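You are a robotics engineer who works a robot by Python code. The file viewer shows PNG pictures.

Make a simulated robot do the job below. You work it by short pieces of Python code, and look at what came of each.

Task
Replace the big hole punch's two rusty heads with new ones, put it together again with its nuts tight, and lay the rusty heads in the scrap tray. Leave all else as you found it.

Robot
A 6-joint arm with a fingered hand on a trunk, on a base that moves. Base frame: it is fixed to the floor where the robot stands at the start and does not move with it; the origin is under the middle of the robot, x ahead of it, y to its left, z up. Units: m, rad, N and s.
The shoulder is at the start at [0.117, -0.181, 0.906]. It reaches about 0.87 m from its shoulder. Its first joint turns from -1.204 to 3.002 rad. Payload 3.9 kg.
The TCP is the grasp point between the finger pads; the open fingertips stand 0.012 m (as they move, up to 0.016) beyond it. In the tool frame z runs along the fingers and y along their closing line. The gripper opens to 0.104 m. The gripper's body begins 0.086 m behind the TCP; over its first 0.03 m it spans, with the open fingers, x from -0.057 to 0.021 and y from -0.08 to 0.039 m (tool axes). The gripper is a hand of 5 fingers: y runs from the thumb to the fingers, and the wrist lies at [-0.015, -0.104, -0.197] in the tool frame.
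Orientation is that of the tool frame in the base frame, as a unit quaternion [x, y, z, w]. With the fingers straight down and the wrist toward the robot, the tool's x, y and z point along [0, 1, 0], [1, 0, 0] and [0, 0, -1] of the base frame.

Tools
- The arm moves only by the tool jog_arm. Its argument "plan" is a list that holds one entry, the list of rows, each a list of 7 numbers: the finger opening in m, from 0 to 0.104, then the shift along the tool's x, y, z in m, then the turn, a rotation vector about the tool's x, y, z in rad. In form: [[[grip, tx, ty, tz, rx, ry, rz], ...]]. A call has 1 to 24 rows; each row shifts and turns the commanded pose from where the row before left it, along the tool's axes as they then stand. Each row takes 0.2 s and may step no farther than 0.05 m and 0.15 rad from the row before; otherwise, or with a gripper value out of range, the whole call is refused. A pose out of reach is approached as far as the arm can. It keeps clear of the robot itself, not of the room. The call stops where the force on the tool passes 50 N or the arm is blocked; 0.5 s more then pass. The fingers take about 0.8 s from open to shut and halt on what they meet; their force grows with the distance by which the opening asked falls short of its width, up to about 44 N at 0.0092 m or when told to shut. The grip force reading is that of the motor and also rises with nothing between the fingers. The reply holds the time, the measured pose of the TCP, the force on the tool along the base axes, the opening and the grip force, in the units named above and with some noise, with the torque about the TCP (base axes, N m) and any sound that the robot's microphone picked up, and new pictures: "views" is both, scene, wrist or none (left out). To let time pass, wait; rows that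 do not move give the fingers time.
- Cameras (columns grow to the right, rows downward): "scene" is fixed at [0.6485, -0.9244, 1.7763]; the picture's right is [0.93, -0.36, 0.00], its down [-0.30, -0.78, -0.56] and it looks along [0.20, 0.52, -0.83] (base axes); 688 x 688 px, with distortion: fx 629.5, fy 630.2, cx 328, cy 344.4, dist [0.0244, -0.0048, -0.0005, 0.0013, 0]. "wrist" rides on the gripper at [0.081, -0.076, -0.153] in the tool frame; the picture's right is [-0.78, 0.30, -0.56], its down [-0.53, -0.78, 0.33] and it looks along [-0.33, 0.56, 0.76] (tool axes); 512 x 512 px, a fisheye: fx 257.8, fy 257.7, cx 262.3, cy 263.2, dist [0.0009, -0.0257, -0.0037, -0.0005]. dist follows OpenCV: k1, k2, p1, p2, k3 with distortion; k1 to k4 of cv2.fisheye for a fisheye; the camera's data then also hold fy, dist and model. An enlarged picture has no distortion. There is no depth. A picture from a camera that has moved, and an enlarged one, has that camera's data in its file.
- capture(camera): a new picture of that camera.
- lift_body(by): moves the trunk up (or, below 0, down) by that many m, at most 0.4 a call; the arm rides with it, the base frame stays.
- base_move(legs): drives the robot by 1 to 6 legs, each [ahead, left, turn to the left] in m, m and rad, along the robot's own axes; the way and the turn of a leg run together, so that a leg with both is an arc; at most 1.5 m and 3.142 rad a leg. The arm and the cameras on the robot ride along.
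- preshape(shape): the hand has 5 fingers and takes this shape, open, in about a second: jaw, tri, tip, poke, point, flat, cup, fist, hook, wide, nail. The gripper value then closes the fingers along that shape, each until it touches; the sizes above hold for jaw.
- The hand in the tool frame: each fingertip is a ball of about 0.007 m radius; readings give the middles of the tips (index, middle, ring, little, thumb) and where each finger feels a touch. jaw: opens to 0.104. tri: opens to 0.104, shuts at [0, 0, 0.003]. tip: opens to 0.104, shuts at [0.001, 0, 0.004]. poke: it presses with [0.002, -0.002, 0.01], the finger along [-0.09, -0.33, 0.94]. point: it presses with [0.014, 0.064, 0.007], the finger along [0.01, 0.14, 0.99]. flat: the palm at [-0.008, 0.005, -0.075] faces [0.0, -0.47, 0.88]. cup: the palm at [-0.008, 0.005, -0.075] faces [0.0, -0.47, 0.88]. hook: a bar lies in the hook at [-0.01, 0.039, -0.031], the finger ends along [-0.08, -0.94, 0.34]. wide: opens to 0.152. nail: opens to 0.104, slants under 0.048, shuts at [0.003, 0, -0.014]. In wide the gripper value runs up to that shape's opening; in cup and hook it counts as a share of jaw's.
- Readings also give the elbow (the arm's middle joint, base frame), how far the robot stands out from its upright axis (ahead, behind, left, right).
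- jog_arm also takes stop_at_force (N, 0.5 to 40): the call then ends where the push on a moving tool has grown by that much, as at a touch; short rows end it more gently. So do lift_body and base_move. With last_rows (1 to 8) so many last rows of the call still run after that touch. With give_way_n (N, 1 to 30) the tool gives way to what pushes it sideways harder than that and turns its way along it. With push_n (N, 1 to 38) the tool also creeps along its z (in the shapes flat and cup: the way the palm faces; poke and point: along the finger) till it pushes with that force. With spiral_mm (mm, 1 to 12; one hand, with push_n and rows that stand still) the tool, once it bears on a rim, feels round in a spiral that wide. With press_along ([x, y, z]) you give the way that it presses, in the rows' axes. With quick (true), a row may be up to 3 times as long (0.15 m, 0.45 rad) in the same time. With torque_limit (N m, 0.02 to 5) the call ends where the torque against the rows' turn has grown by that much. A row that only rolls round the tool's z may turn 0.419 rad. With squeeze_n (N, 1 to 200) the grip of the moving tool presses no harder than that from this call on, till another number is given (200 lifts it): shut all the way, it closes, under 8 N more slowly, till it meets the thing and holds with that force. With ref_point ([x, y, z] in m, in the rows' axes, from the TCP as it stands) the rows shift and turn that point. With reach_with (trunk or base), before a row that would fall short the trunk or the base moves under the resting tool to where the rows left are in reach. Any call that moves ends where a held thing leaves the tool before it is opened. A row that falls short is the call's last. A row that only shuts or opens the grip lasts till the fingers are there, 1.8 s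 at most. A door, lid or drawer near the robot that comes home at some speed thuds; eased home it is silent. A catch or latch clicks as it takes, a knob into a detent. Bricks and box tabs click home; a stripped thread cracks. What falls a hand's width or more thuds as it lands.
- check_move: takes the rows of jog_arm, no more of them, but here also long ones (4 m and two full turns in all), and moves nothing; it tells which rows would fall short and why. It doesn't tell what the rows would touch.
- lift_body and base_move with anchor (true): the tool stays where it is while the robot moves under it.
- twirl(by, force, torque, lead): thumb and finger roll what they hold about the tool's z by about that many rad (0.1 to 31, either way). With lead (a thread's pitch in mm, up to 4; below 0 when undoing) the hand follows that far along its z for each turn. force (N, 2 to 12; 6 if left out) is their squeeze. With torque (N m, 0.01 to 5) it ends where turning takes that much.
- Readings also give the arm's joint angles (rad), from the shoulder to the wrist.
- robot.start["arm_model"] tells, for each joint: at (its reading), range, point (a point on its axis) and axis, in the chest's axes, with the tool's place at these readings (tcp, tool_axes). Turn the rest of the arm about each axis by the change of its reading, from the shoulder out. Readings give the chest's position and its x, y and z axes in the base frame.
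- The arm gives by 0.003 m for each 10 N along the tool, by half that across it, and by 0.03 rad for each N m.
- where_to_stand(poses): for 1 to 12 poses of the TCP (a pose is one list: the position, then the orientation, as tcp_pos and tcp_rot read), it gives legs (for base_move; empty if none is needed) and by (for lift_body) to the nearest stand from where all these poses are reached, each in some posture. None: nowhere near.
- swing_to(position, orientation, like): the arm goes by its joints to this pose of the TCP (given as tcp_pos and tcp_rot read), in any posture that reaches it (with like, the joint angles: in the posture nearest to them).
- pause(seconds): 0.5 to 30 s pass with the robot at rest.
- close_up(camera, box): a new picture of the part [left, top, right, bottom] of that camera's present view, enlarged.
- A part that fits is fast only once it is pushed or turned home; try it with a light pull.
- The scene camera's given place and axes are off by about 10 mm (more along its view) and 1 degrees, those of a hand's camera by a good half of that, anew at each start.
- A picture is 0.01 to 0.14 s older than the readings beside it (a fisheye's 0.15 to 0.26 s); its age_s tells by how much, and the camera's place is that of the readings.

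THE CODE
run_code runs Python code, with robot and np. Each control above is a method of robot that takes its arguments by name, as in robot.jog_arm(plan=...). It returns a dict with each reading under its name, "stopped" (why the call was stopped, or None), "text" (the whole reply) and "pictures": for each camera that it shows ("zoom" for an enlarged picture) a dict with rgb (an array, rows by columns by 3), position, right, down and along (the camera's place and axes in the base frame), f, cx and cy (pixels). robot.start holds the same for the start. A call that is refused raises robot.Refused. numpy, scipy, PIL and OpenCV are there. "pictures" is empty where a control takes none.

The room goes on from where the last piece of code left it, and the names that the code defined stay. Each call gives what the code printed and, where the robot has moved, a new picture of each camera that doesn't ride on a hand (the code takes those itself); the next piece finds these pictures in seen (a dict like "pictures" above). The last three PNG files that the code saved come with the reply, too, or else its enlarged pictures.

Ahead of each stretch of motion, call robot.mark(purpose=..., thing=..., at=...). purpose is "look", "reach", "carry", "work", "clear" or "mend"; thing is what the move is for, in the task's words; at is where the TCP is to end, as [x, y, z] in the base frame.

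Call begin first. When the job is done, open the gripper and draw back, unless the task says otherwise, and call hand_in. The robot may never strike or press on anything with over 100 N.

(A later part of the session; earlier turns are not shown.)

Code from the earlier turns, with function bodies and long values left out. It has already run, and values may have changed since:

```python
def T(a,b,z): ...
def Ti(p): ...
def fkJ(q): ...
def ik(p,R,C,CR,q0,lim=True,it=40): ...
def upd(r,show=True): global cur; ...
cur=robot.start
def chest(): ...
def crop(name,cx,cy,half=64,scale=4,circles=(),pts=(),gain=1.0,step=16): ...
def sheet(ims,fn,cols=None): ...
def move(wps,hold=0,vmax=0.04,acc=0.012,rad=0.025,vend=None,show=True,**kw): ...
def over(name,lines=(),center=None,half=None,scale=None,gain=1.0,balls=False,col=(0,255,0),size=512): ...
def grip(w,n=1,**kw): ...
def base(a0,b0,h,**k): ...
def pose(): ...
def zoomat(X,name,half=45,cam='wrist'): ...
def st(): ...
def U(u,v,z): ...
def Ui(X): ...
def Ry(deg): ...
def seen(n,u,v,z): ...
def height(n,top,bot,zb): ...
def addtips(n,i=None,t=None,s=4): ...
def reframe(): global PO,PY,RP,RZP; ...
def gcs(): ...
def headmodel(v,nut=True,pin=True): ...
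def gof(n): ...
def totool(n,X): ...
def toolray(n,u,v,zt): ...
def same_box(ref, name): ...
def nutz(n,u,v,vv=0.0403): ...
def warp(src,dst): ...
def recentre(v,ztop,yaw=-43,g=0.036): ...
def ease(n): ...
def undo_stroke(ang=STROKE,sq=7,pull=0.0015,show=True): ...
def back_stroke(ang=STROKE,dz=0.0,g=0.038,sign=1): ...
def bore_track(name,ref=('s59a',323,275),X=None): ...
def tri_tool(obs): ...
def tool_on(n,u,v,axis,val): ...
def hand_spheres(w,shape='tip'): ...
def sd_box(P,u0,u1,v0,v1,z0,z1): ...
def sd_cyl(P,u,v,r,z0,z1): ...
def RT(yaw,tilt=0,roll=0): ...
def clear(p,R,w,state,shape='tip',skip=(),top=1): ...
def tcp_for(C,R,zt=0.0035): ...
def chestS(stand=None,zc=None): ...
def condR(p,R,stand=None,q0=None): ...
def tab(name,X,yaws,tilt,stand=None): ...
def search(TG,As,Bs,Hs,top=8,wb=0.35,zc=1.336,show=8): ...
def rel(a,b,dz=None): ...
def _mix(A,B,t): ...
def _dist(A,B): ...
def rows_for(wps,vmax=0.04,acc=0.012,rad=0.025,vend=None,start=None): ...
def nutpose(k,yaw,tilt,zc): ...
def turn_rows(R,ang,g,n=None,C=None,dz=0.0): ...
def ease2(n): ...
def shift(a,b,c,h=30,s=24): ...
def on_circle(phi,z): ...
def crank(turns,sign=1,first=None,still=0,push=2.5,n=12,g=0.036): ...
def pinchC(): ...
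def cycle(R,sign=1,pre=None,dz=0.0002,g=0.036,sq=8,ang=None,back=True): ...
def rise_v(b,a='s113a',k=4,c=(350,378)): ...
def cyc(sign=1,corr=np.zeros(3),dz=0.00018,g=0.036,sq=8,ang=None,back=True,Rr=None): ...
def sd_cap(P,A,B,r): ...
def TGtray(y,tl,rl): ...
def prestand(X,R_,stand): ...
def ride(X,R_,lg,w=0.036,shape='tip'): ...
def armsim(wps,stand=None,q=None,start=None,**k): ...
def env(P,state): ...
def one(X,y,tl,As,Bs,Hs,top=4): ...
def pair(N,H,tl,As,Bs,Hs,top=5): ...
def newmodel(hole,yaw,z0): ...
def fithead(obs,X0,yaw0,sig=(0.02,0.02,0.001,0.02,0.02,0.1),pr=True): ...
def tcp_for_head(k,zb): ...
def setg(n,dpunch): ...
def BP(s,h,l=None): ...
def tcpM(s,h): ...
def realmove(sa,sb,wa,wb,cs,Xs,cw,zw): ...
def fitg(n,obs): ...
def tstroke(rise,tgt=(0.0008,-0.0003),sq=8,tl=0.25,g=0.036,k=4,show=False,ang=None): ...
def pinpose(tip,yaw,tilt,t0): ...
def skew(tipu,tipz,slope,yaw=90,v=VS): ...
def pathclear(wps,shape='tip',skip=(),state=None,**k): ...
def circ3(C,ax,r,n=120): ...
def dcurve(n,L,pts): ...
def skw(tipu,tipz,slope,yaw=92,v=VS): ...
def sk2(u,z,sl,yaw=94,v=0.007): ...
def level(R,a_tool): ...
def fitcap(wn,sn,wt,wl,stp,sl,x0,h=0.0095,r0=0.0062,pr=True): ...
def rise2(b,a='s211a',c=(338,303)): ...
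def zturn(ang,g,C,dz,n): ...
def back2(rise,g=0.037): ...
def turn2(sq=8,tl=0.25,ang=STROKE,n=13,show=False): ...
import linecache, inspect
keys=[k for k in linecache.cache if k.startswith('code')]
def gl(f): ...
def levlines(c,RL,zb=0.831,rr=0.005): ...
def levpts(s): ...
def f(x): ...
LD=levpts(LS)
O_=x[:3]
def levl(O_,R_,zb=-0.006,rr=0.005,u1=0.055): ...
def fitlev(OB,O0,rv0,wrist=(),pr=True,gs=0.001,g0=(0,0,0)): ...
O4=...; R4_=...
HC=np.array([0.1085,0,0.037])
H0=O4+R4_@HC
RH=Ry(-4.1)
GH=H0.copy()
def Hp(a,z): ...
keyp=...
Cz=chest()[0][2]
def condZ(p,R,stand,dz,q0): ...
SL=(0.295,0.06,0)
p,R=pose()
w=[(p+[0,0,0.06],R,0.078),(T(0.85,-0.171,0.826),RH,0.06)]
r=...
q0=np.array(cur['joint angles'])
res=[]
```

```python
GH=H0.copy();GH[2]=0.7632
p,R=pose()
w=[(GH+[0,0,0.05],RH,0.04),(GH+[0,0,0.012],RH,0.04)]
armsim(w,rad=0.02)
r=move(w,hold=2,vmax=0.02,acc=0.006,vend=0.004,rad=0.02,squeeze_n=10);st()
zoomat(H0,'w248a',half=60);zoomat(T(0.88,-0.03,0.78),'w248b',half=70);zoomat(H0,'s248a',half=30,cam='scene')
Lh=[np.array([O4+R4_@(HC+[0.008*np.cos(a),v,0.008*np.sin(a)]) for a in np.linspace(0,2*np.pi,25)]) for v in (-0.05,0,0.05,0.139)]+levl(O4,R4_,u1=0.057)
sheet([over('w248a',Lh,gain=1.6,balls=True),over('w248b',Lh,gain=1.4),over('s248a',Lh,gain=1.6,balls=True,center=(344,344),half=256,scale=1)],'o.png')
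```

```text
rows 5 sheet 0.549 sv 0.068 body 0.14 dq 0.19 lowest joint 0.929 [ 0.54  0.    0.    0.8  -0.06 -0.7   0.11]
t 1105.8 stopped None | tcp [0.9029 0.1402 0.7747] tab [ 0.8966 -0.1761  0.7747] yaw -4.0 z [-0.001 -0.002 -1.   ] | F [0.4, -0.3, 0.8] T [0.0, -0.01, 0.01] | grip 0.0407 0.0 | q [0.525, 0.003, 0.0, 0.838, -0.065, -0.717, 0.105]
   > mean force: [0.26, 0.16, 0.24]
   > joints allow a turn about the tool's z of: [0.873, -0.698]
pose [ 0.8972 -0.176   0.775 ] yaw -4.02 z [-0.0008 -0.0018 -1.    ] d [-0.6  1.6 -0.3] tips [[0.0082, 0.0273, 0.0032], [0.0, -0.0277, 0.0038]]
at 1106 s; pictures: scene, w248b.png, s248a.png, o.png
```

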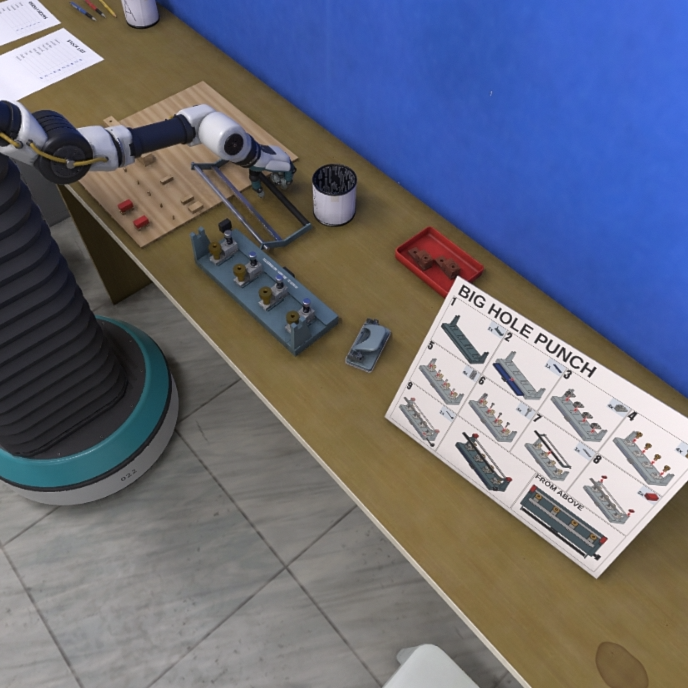

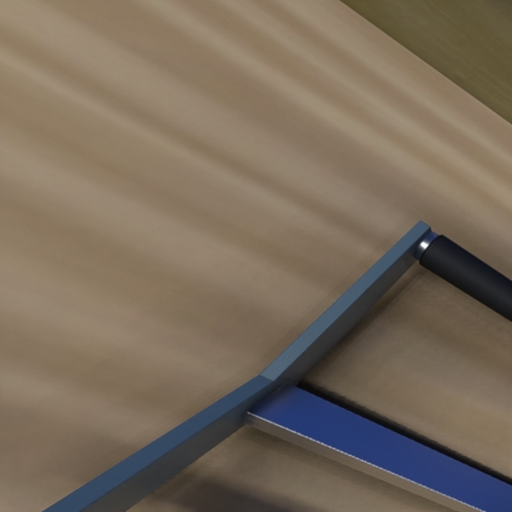

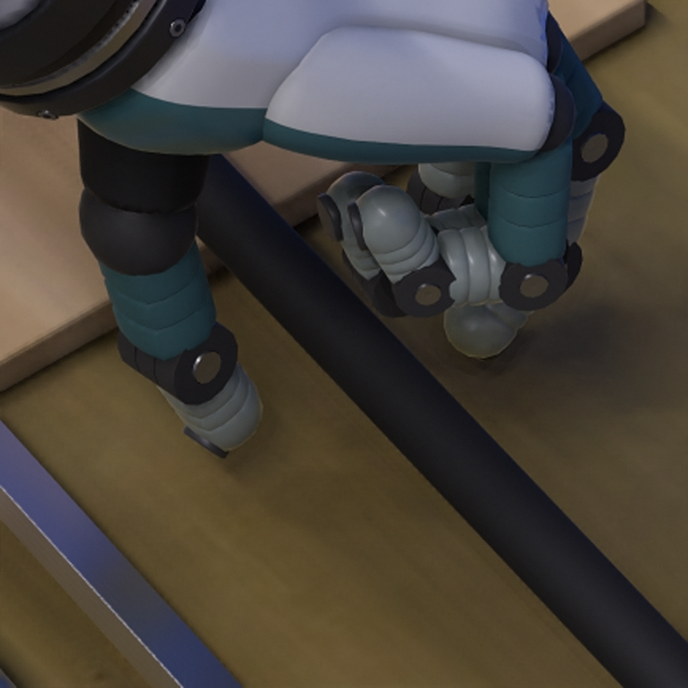

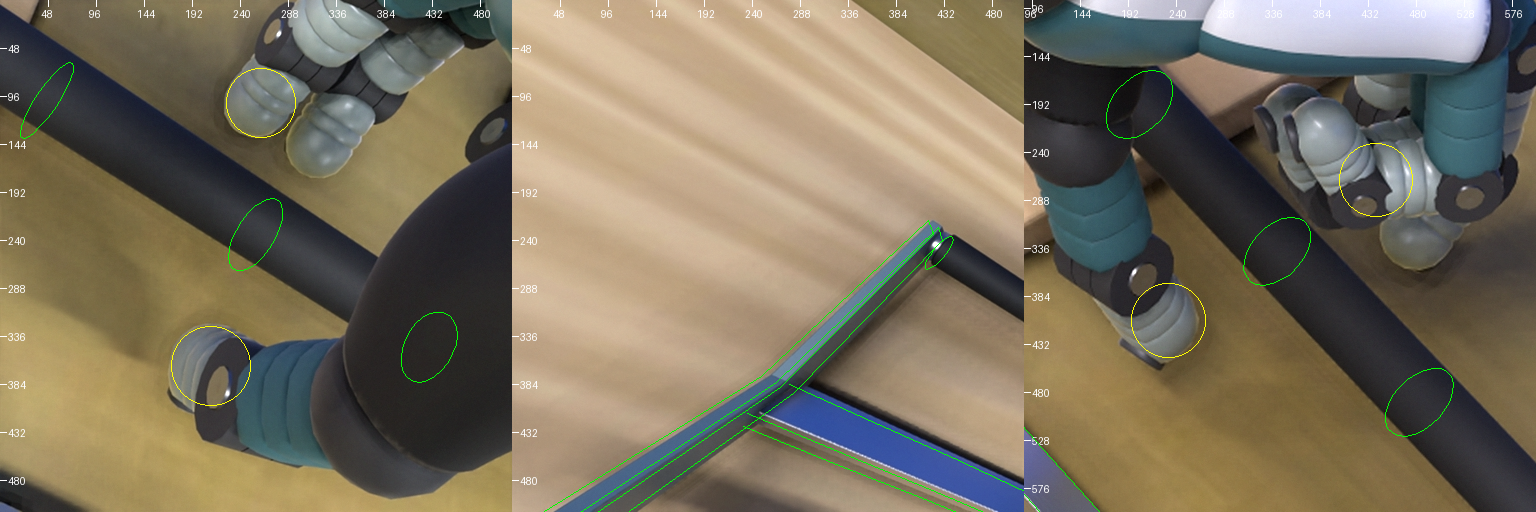

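```python
p,R=pose();GH=np.r_[p[:2],0.7632]+T(-0.0005,-0.0003,0)
r=move([(GH,RH,0.04)],vmax=0.005,acc=0.003,vend=0.002,stop_at_force=3.5);st()
r=grip(0.0,squeeze_n=16);st();print(cur['fingertips'],cur['touch'])
zoomat(H0,'w249a',half=60);zoomat(H0,'s249a',half=30,cam='scene');zoomat(T(0.85,-0.29,0.78),'s249b',half=45,cam='scene')
sheet([over('w249a',Lh,gain=1.6,balls=True),over('s249a',Lh,gain=1.6,balls=True,center=(344,344),half=256,scale=1),over('s249b',Lh,gain=1.4,center=(344,400),half=256,scale=1)],'o.png')
```

```text
t 1107.0 stopped None | tcp [0.9026 0.1393 0.7627] tab [ 0.896  -0.1769  0.7627] yaw -4.0 z [-0.002 -0.003 -1.   ] | F [0.5, -0.2, -0.3] T [0.02, 0.01, -0.01] | grip 0.0407 0.0 | q [0.543, 0.003, 0.0, 0.764, -0.068, -0.663, 0.11]
   > joints allow a turn about the tool's z of: [0.873, -0.698]
pose [ 0.8958 -0.1768  0.763 ] yaw -4.10 z [-0.0023 -0.0019 -1.    ] d [-0.2  0.1  0.9] tips [[0.0082, 0.0273, 0.0032], [0.0, -0.0277, 0.0038]]
t 1110.0 stopped None | tcp [0.9026 0.1393 0.7632] tab [ 0.896  -0.1769  0.7632] yaw -4.0 z [-0.001 -0.002 -1.   ] | F [0.6, 1.5, -0.2] T [0.04, 0.01, -0.03] | grip 0.0 16.2 | q [0.539, 0.005, 0.0, 0.773, -0.068, -0.667, 0.11]
   > mean force: [0.36, 0.53, -0.1]
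   > touch: [[0.0096, 0.0102, -0.0111], -, -, -, [0.0005, -0.0017, -0.0046]]
   > joints allow a turn about the tool's z of: [0.873, -0.698]
pose [ 0.8958 -0.1768  0.7635] yaw -4.15 z [-0.0012 -0.0017 -1.    ] d [-0.2  0.1  0.9] tips [[0.0083, 0.0054, 0.0028], [0.0004, -0.0036, 0.0015]]
[[0.0083, 0.0054, 0.0028], [-0.0092, 0.0023, 0.0023], [-0.0249, -0.0069, -0.0634], [-0.0355, -0.0067, -0.0694], [0.0004, -0.0036, 0.0015]] [[0.0096, 0.0102, -0.0111], None, None, None, [0.0005, -0.0017, -0.0046]]
at 1110 s; pictures: scene, s249a.png, s249b.png, o.png
```

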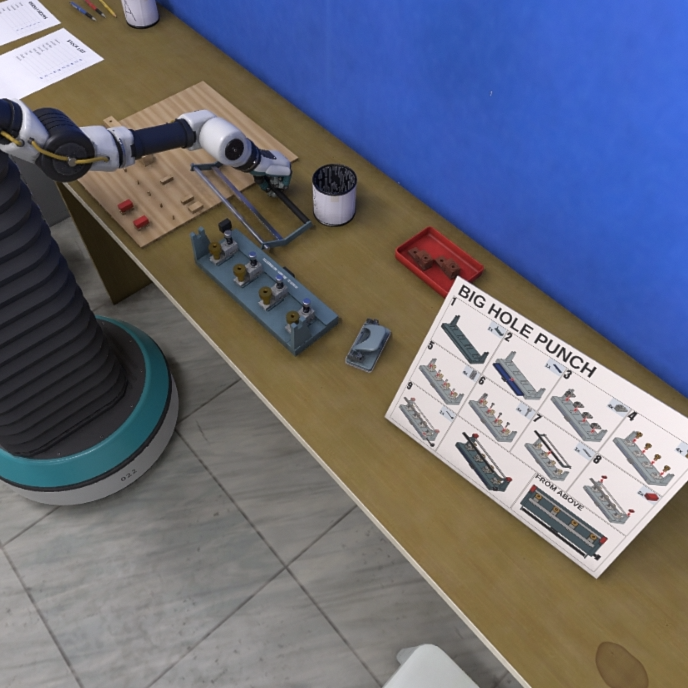

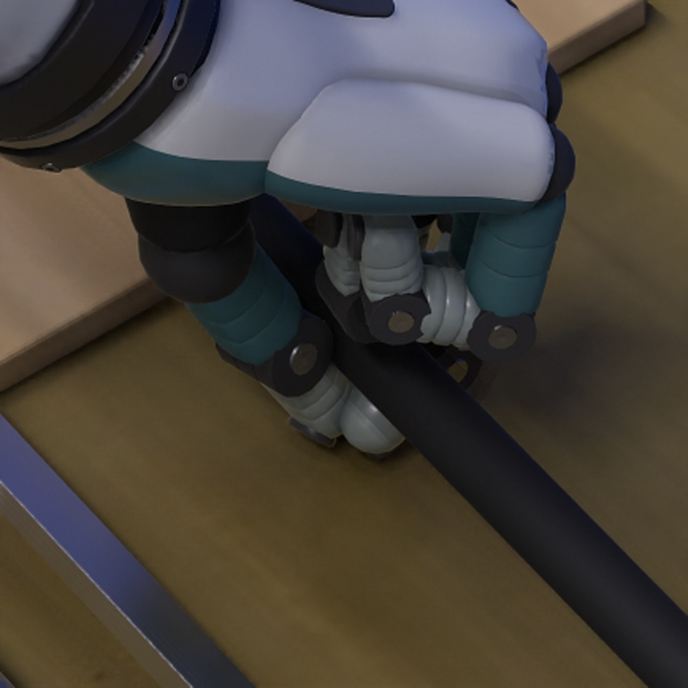

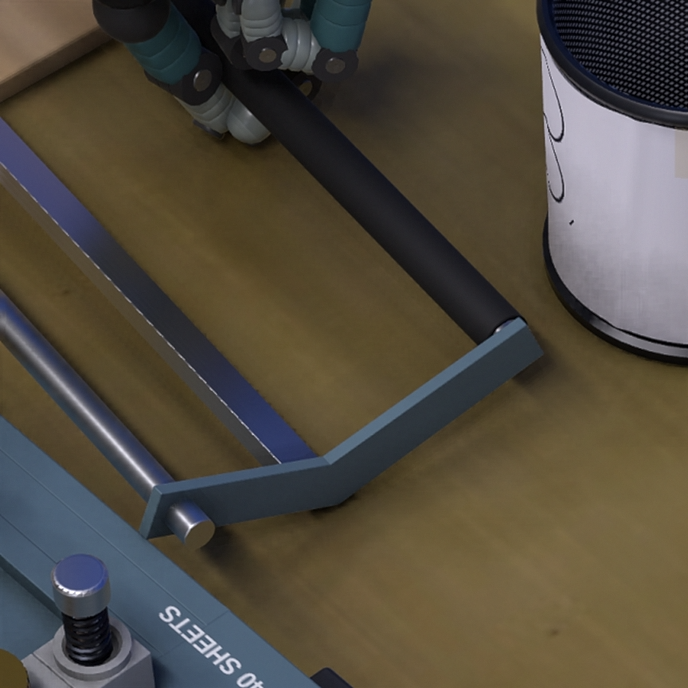

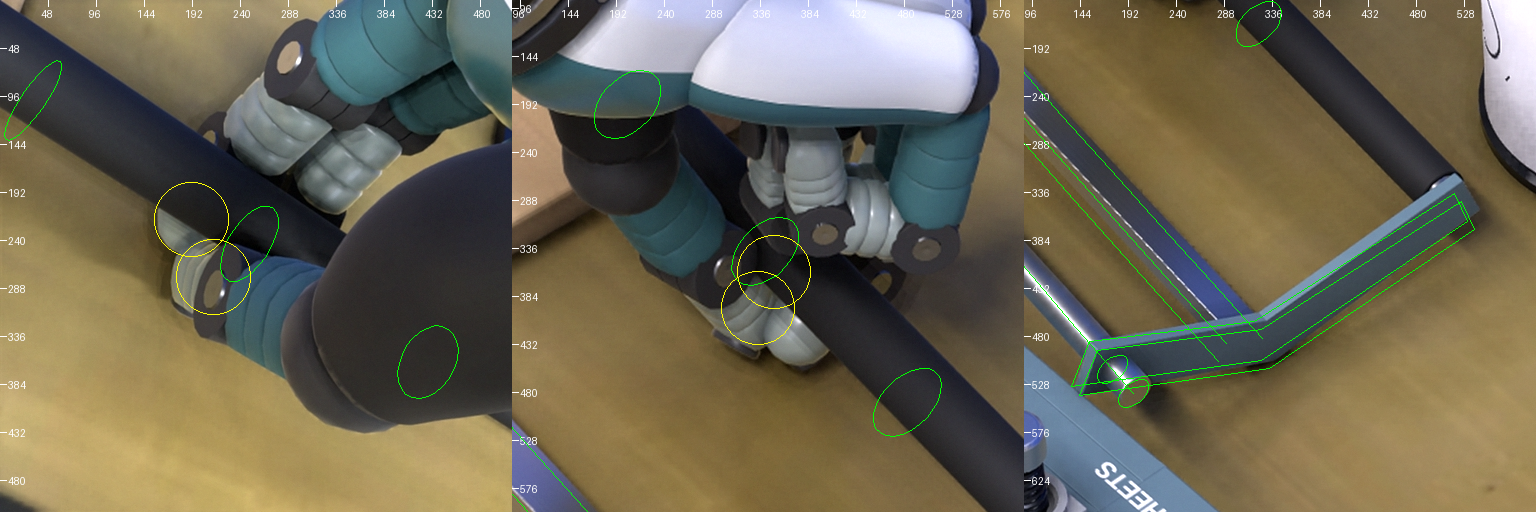

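```python
robot.mark(purpose='carry',thing="the punch's lever",at=[float(x) for x in U(0.011,0,0.937)])
p,R=pose();PH0=p.copy();fw=R[:,1]*[1,1,0]
r=move([(p+fw*0.019+[0,0,0.002],R),(p+fw*0.009+[0,0,0.026],R)],hold=1,vmax=0.005,acc=0.002,rad=0.006,stop_at_force=9);st();print(cur['fingertips'],cur['touch'])
zoomat(pose()[0],'w250a',half=60);zoomat(T(0.85,-0.29,0.78),'s250b',half=45,cam='scene');zoomat(T(0.85,-0.03,0.78),'w250b',half=75)
sheet([over('w250a',[],gain=1.6,balls=True),over('w250b',[],gain=1.3)],'o.png')
```

```text
t 1112.6 stopped None | tcp [0.9108 0.1422 0.7881] tab [ 0.9047 -0.1769  0.7881] yaw -4.0 z [-0.002 -0.003 -1.   ] | F [2.0, 1.1, -1.7] T [0.0, 0.04, -0.02] | grip 0.0 16.0 | q [0.543, 0.005, 0.0, 0.857, -0.061, -0.756, 0.101]
   > touch: [[0.0088, 0.0101, -0.0157], -, -, -, -]
   > joints allow a turn about the tool's z of: [1.047, -0.698]
pose [ 0.9048 -0.177   0.7883] yaw -4.19 z [-0.0022 -0.002  -1.    ] d [-0.4  0.2  0.1] tips [[0.0082, 0.0053, 0.0027], [0.0011, -0.0035, 0.0007]]
[[0.0082, 0.0053, 0.0027], [-0.0096, 0.0016, 0.0022], [-0.0256, -0.0049, -0.0655], [-0.0375, -0.0059, -0.0708], [0.0011, -0.0035, 0.0007]] [[0.0088, 0.0101, -0.0157], None, None, None, None]
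at 1113 s; pictures: scene, s250b.png, w250b.png, o.png
```

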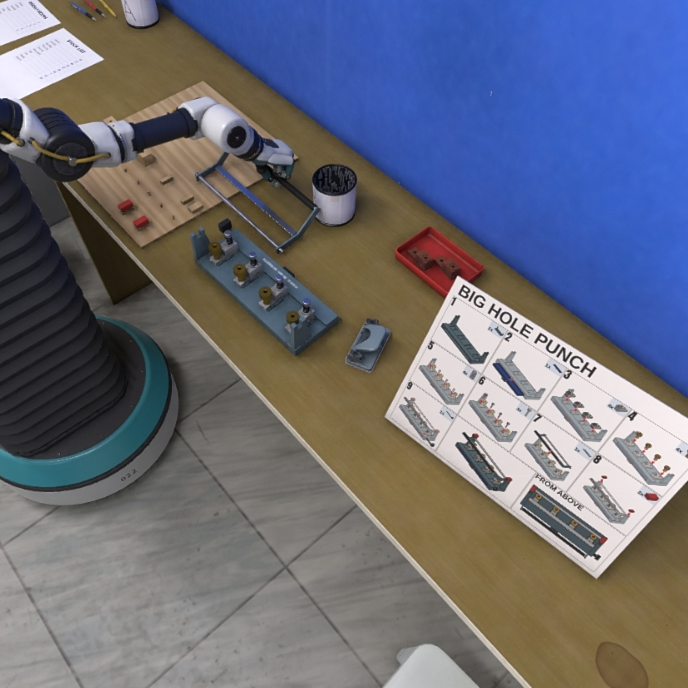

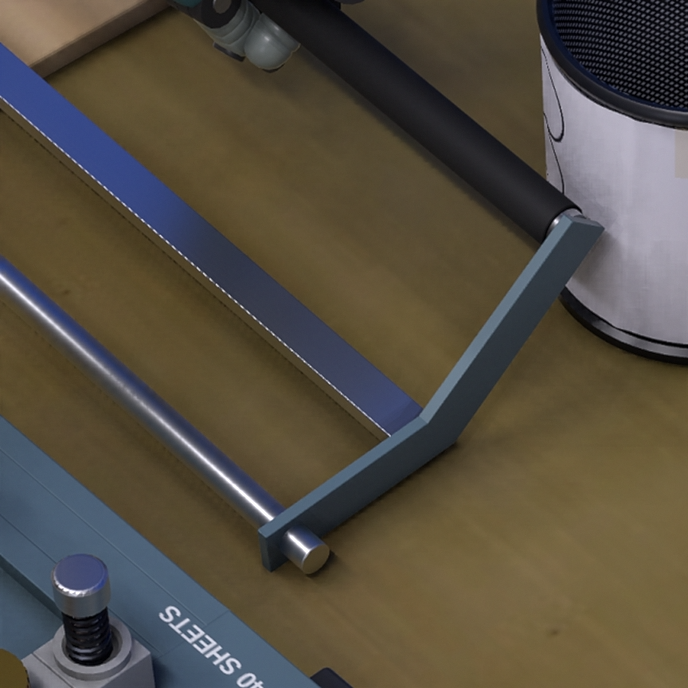

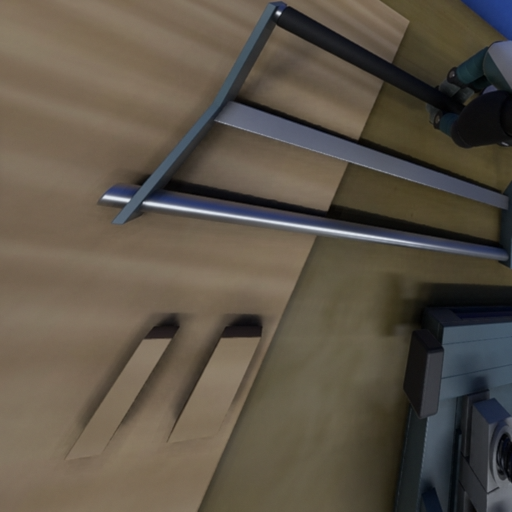

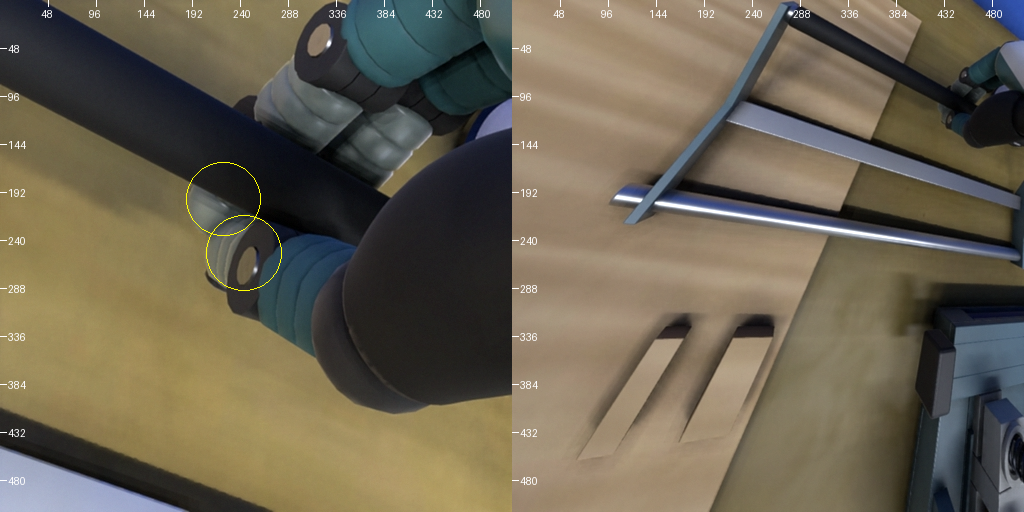

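```python
O5,R5=fitlev([('s250b',316,558,'rodR'),('s250b',268,537,'rtRo'),('s250b',259,530,'rtRi'),('s250b',271,571,'rbRo'),('s250b',430,423,'etRo'),('s250b',459,441,'ebRo'),('s250b',574,221,'hnRo'),('s250b',605,229,'hfRo'),
 ('w250b',123,223,'rtLi'),('w250b',112,223,'rtLo'),('w250b',273,3,'hnLo'),('w250b',215,122,'barL')],O_+T(0.01,0,0),[0,0,0.05],wrist=('w250b',),gs=0.002)
for k in ('ebLi','hfLi','ebRo','hfRo','rodL','rodR','rbRo','rbLi'): print(k,Ti(O5+R5@LD[k]).round(4),Ui(O5+R5@LD[k]).round(4))
p,R=pose();print('handle in tool',(R.T@(O5+R5@HC-p)).round(4))
print('cup shift',shift('s247b','s250b',(640,330),h=30,s=20),'gap',np.linalg.norm(Ti(O5+R5@LD['hfRo'])[:2]-[0.972,-0.305])-0.045)
```

```text
rod mid tab [ 0.8002 -0.177   0.7631] punch [0.1394 0.2104 0.7631] yaw(punch),roll,pitch [-1.35  1.54 -3.75] g [ 0.9  0.1 -1.5] res [ 0.8  1.2 -1.7 -0.3 -1.1 -1.   1.2  0.8 -0.9  0.1 -0.6 -1.2  1.6  0.7  0.6 -0.2  0.9  1.4  0.4  0.  -1.6  0.1 -0.1 -2. ]
ebLi [ 0.8578 -0.0325  0.763 ] [0.2035 0.3521 0.763 ]
hfLi [ 0.9136 -0.0326  0.81  ] [0.2592 0.3495 0.81  ]
ebRo [ 0.8641 -0.3223  0.7553] [0.1966 0.0623 0.7553]
hfRo [ 0.9198 -0.3223  0.8022] [0.2523 0.0598 0.8022]
rodL [ 0.7968 -0.0198  0.7673] [0.1431 0.3676 0.7673]
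rodR [ 0.8036 -0.3341  0.7589] [0.1357 0.0532 0.7589]
rbRo [ 0.7953 -0.3236  0.7507] [0.1278 0.0641 0.7507]
rbLi [ 0.789  -0.0339  0.7585] [0.1347 0.3538 0.7585]
handle in tool [ 0.0012  0.0011 -0.0188]
cup shift (array([-0.0778,  0.0327]), 0.9896296858787537) gap 0.009961286089141153
at 1113 s; pictures: none, as the robot has not moved
```

```python
p,R=pose()
def Hq(a,z,b=-0.177): return T(a,b,z-0.013)
w=[(Hq(0.893,0.843),RH),(Hq(0.878,0.868),RH),(Hq(0.853,0.882),RH),(Hq(0.850,0.92),RH),(Hq(0.835,0.985),RH)]
armsim(w,vmax=0.012,acc=0.003,rad=0.02)
r=move(w,hold=3,vmax=0.012,acc=0.003,rad=0.02,squeeze_n=18);st();print(cur['fingertips'],cur['touch'])
P_=pose()[0]
zoomat(P_,'w251a',half=60);zoomat(P_+T(0,-0.15,-0.05),'s251b',half=50,cam='scene');zoomat(P_+T(0,0.15,-0.06),'w251b',half=90)
sheet([over('w251a',[],gain=1.6,balls=True),over('w251b',[],gain=1.3)],'o.png')
```

```text
rows 20 sheet 0.545 sv 0.073 body 0.15 dq 0.07 lowest joint 0.945 [ 0.37  0.01  0.    1.74 -0.03 -1.47  0.07]
t 1117.9 stopped None | tcp [0.8446 0.1173 0.9738] tab [ 0.834  -0.1778  0.9738] yaw -4.1 z [ 0.     0.007 -1.   ] | F [-0.6, 0.5, -6.3] T [-0.01, 0.0, 0.01] | grip 0.0 17.8 | q [0.367, 0.014, 0.0, 1.758, -0.026, -1.475, 0.066]
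   > mean force: [-0.22, 0.09, -5.99]
   > touch: [[0.009, 0.0085, -0.0153], [-0.0074, 0.0096, -0.0137], -, -, [0.0022, -0.0053, -0.0189]]
   > joints allow a turn about the tool's z of: [1.92, -1.745]
pose [ 0.8341 -0.1775  0.9731] yaw -4.15 z [ 0.0031  0.0064 -1.    ] d [ 1.5 -0.  -1.3] tips [[0.008, 0.0054, 0.0037], [0.0023, -0.0019, 0.0011]]
[[0.008, 0.0054, 0.0037], [-0.0089, -0.0018, 0.0024], [-0.0256, -0.0049, -0.0655], [-0.0375, -0.0059, -0.0708], [0.0023, -0.0019, 0.0011]] [[0.009, 0.0085, -0.0153], [-0.0074, 0.0096, -0.0137], None, None, [0.0022, -0.0053, -0.0189]]
at 1118 s; pictures: scene, s251b.png, w251b.png, o.png
```

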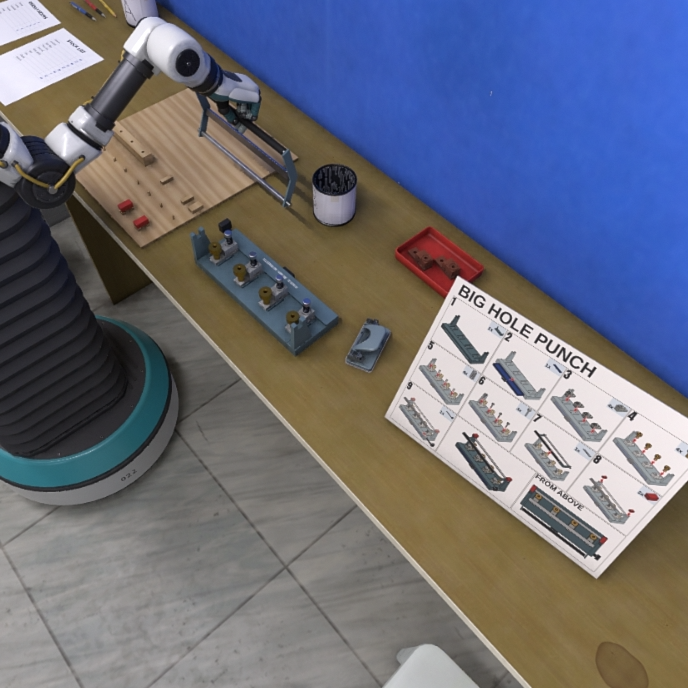

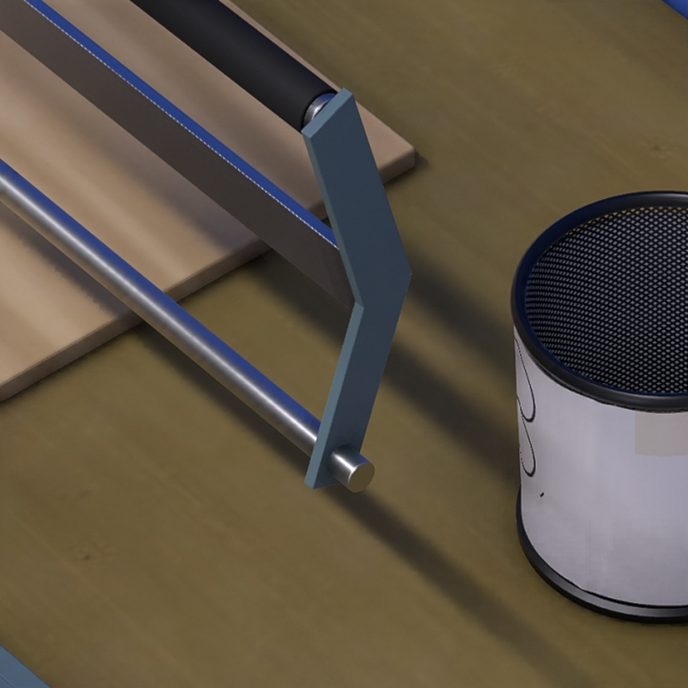

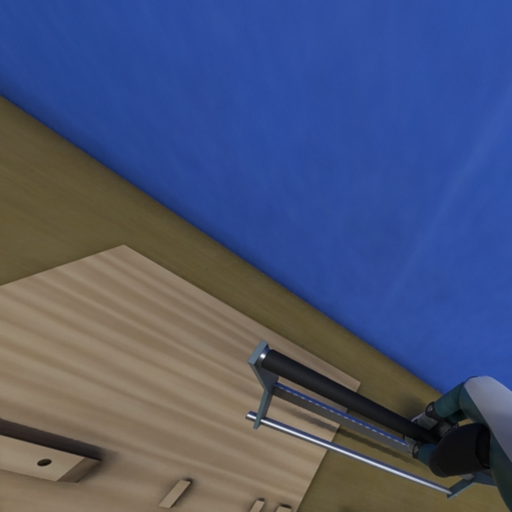

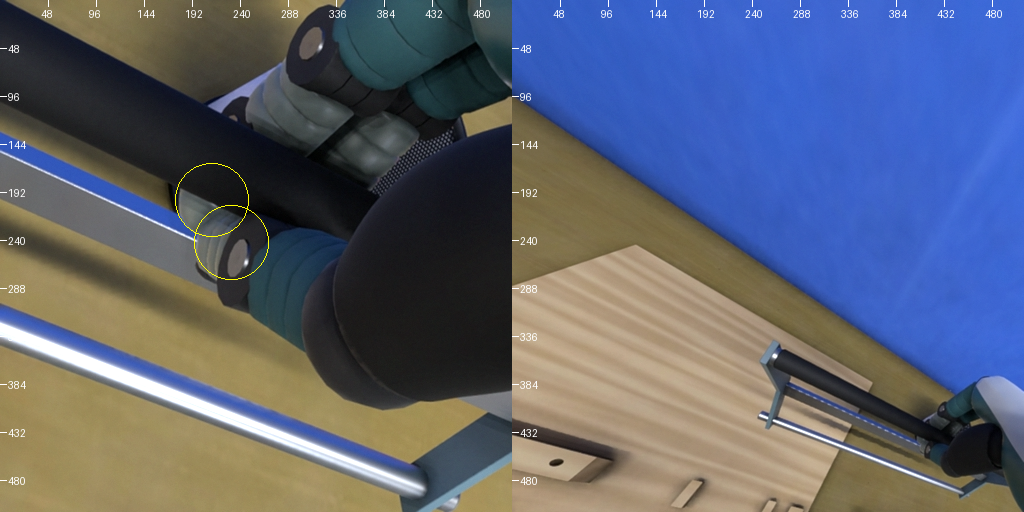

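```python
zoomat(P_+T(-0.01,0.145,-0.06),'w251c',half=45);zoomat(P_+T(0,0.15,-0.05),'s251c',half=45,cam='scene');zoomat(P_+T(0,-0.15,-0.1),'w251d',half=30)
sheet([crop('w251c',256,256,256,1,gain=1.4,step=32),crop('s251c',344,344,256,1,gain=1.4,step=32),crop('w251d',256,256,256,1,gain=1.4,step=32)],'o.png')
```

```text
at 1118 s; pictures: s251c.png, w251d.png, o.png
```

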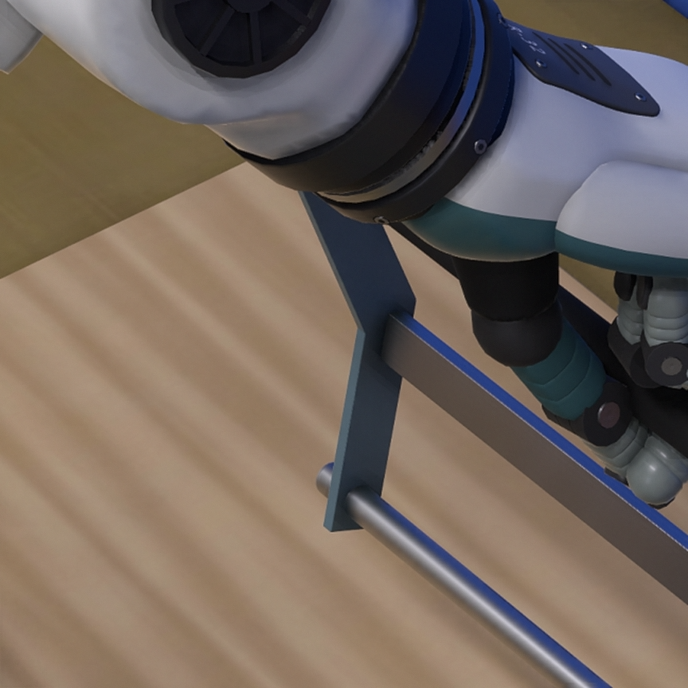

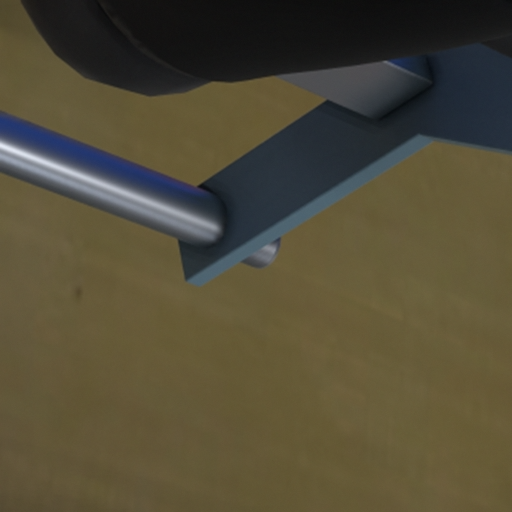

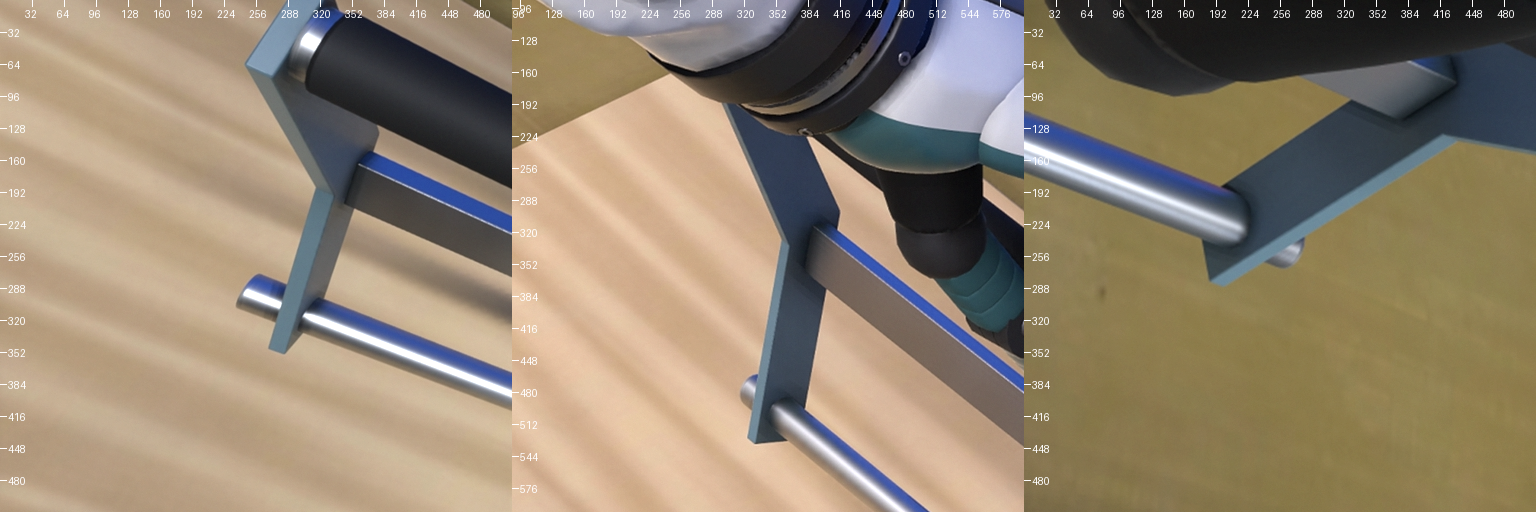

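```python
O6,R6_=fitlev([('s251b',361,478,'rodR'),('s251b',313,489,'rtRo'),('s251b',304,482,'rtRi'),('s251b',364,307,'etRo'),('s251b',412,273,'ebRo'),('s251b',311,138,'hnRo'),('s251b',302,131,'hnRi'),('s251b',353,95,'hfRo'),('s251b',344,88,'hfRi'),
 ('s251c',331,531,'rtLi'),('s251c',324,525,'rtLo'),('s251c',365,333,'etLi'),('s251c',416,299,'ebLi'),
 ('w251c',285,353,'rtLi'),('w251c',269,347,'rtLo'),('w251c',332,194,'etLi'),('w251c',316,186,'etLo'),('w251c',245,65,'hnLo'),('w251c',271,78,'hnLi'),('w251c',249,292,'rodL'),
 ('w251d',186,280,'rtRi'),('w251d',199,286,'rtRo'),('w251d',419,134,'etRi'),('w251d',433,141,'etRo')],P_+[0,0,-0.1],[0,-1.1,0],wrist=('w251c','w251d'),gs=0.002)
p,R=pose();print('handle in tool',(R.T@(O6+R6_@HC-p)).round(4),'rod',(R.T@(O6-p)).round(4))
for k in ('rodL','rodR'): print(k,Ti(O6+R6_@LD[k]).round(4))
L=levl(O6,R6_,u1=0.057)
sheet([over('w251c',L,gain=1.4),over('s251b',L,gain=1.4,center=(344,290),half=256,scale=1),over('w251d',L,gain=1.4)],'o.png')
```

```text
rod mid tab [ 0.8314 -0.1718  0.8704] punch [0.1707 0.2141 0.8704] yaw(punch),roll,pitch [ -0.72  -0.07 -67.75] g [ 2.9  3.2 -4.6] res [ 5.  -2.9  3.4 -2.7  4.3 -2.4  2.1 -1.3  0.6 -4.3  1.4 -1.1  1.6 -0.9 -1.9  1.6 -1.7  1.9 -2.3  3.4 -2.8  3.2 -3.7  3.6 -5.5  1.6 -0.  -1.8  0.1 -1.6  2.6
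  0.1  0.5  0.1  0.6 -2.1  2.1 -1.8 -1.1 -4.6 -2.7  1.6 -1.4  0.9 -0.9  3.8 -0.3  3.3]
handle in tool [ 0.0064  0.0037 -0.0117] rod [ 0.0048 -0.0034  0.1027]
rodL [ 0.8262 -0.0146  0.8702]
rodR [ 0.8365 -0.329   0.8706]
at 1118 s; pictures: o.png
```

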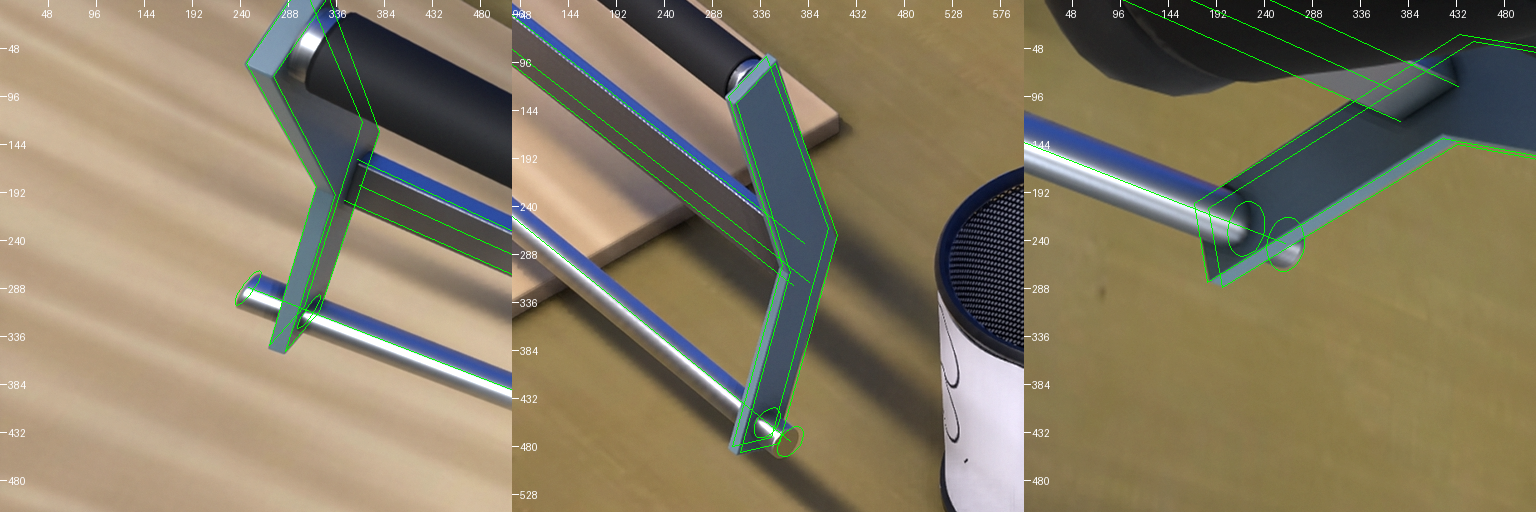

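```python
RODT=np.array([0.0025,-0.0071,0.098]);RI=Ry(-3.45)
XO=U(-0.0003,0,0.868)-RI@RODT;print(Ti(XO).round(4))
q0=np.array(cur['joint angles'])
arc=[U(0.1146*np.cos(a),-0.003,0.836+0.1146*np.sin(a)-0.015) for a in np.radians([86,70,55,40,25,18.8])]
for stand in (None,(0.295,0.06,-8),(0.27,0.06,-10),(0.26,0.05,-6),(0.25,0.05,-5),(0.23,0.04,0),(0.23,0.04,2),(0.22,0.05,0)):
    o=[condR(X,RI,stand,q0) for X in [XO]+arc];print(stand,[round(float(x[0]),3) for x in o],round(min(x[1] for x in o),2),o[0][2].round(2),end=' ')
    if stand: ph,Rh=prestand(XO,RI,stand);print('pre',Ti(ph).round(3),round(float(condR(ph,Rh,None,q0)[0]),3))
    else: print()
```

```text
[ 0.6771 -0.3964  0.966 ]
None [-0.131, -0.011, 0.051, 0.071, 0.085, 0.085, 0.083] 0.65 [-0.18  1.02  0.    2.12  1.13 -1.03  0.15] 
(0.295, 0.06, -8) [0.058, 0.069, 0.081, 0.091, 0.096, 0.093, 0.091] 0.51 [-0.06  0.84  0.    1.97  0.72 -1.14  0.24] pre [ 0.739 -0.336  0.966] 0.057
(0.27, 0.06, -10) [0.075, 0.082, 0.092, 0.099, 0.098, 0.091, 0.087] 0.48 [ 0.13  0.63  0.    1.86  0.64 -1.29  0.07] pre [ 0.777 -0.316  0.966] 0.075
(0.26, 0.05, -6) [0.067, 0.076, 0.087, 0.096, 0.096, 0.091, 0.088] 0.52 [ 0.04  0.75  0.    1.9   0.67 -1.22  0.19] pre [ 0.758 -0.338  0.966] 0.066
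(0.25, 0.05, -5) [0.067, 0.077, 0.088, 0.096, 0.095, 0.089, 0.086] 0.54 [ 0.05  0.75  0.    1.88  0.67 -1.21  0.2 ] pre [ 0.761 -0.345  0.966] 0.067
(0.23, 0.04, 0) [0.057, 0.069, 0.083, 0.093, 0.093, 0.087, 0.084] 0.59 [-0.06  0.89  0.    1.9   0.69 -1.11  0.35] pre [ 0.744 -0.374  0.966] 0.057
(0.23, 0.04, 2) [0.046, 0.061, 0.077, 0.089, 0.091, 0.086, 0.083] 0.62 [-0.17  1.02  0.    1.92  0.72 -1.    0.47] pre [ 0.729 -0.389  0.966] 0.046
(0.22, 0.05, 0) [0.062, 0.073, 0.085, 0.094, 0.09, 0.082, 0.078] 0.61 [-0.01  0.87  0.    1.84  0.71 -1.12  0.3 ] pre [ 0.754 -0.384  0.966] 0.061
at 1118 s; pictures: none, as the robot has not moved
```

```python
SI=(0.25,0.05,-5);ph,Rh=prestand(XO+[0,0,0.003],RI,SI)
w=[(ph,Rh)];armsim(w,vmax=0.018,acc=0.003)
r=move(w,vmax=0.018,acc=0.003);st()
r=base(*SI);st();print(cur['fingertips'],cur['touch'])
upd(robot.pause(seconds=0.8),False)
def levpics(t):
    zoomat(U(0,0.15,0.858),'w%dL'%t,half=32);zoomat(U(0,-0.15,0.858),'w%dR'%t,half=26);zoomat(U(0,0.15,0.858),'s%dL'%t,half=12,cam='scene');zoomat(U(0,-0.15,0.858),'s%dR'%t,half=12,cam='scene')
levpics(252)
sheet([crop('w252L',256,256,256,1,gain=1.4,step=32),crop('w252R',256,256,256,1,gain=1.4,step=32)],'o.png')
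```

```text
rows 16 sheet 0.420 sv 0.066 body 0.18 dq 0.07 lowest joint 1.032 [ 0.06  0.76  0.    1.88  0.68 -1.21  0.2 ]
t 1121.5 stopped None | tcp [ 0.8332 -0.0656  0.9697] tab [ 0.7609 -0.3458  0.9697] yaw 1.8 z [ 0.  0. -1.] | F [1.2, 0.9, -5.5] T [0.0, -0.03, 0.02] | grip 0.0 17.8 | q [0.054, 0.761, 0.0, 1.895, 0.667, -1.223, 0.206]
   > touch: [[0.0061, 0.0106, -0.0158], [-0.0111, 0.0102, -0.014], -, -, [0.0018, -0.004, -0.0176]]
   > joints allow a turn about the tool's z of: [1.92, -1.571]
pose [ 0.7611 -0.3453  0.9699] yaw 1.70 z [ 0.0005 -0.0002 -1.    ] d [0.6 1.3 0.4] tips [[0.0056, 0.006, 0.0037], [-0.0004, -0.001, 0.0016]]
t 1123.1 stopped None | tcp [ 0.7709 -0.1439  0.9702] tab [ 0.6756 -0.3982  0.9702] yaw -3.5 z [ 0.    -0.003 -1.   ] | F [0.1, -0.2, -6.0] T [-0.04, 0.01, 0.02] | grip 0.0 18.2 | q [0.052, 0.763, 0.0, 1.899, 0.665, -1.223, 0.208]
   > touch: [[0.0133, 0.009, -0.0164], [-0.0058, 0.0107, -0.0146], -, -, [0.0034, -0.0036, -0.019]]
stand [0.2554 0.051 ] -5.3
pose [ 0.6754 -0.3981  0.9702] yaw -3.65 z [ 0.0011 -0.0007 -1.    ] d [ 0.3 -0.4  0.5] tips [[0.0121, 0.0028, 0.0036], [0.003, 0.0001, 0.0014]]
[[0.0121, 0.0028, 0.0036], [-0.0076, -0.0019, 0.0007], [-0.0256, -0.0049, -0.0655], [-0.0375, -0.0059, -0.0708], [0.003, 0.0001, 0.0014]] [[0.0133, 0.009, -0.0164], [-0.0058, 0.0107, -0.0146], None, None, [0.0034, -0.0036, -0.019]]
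at 1124 s; pictures: scene, s252L.png, s252R.png, o.png
```

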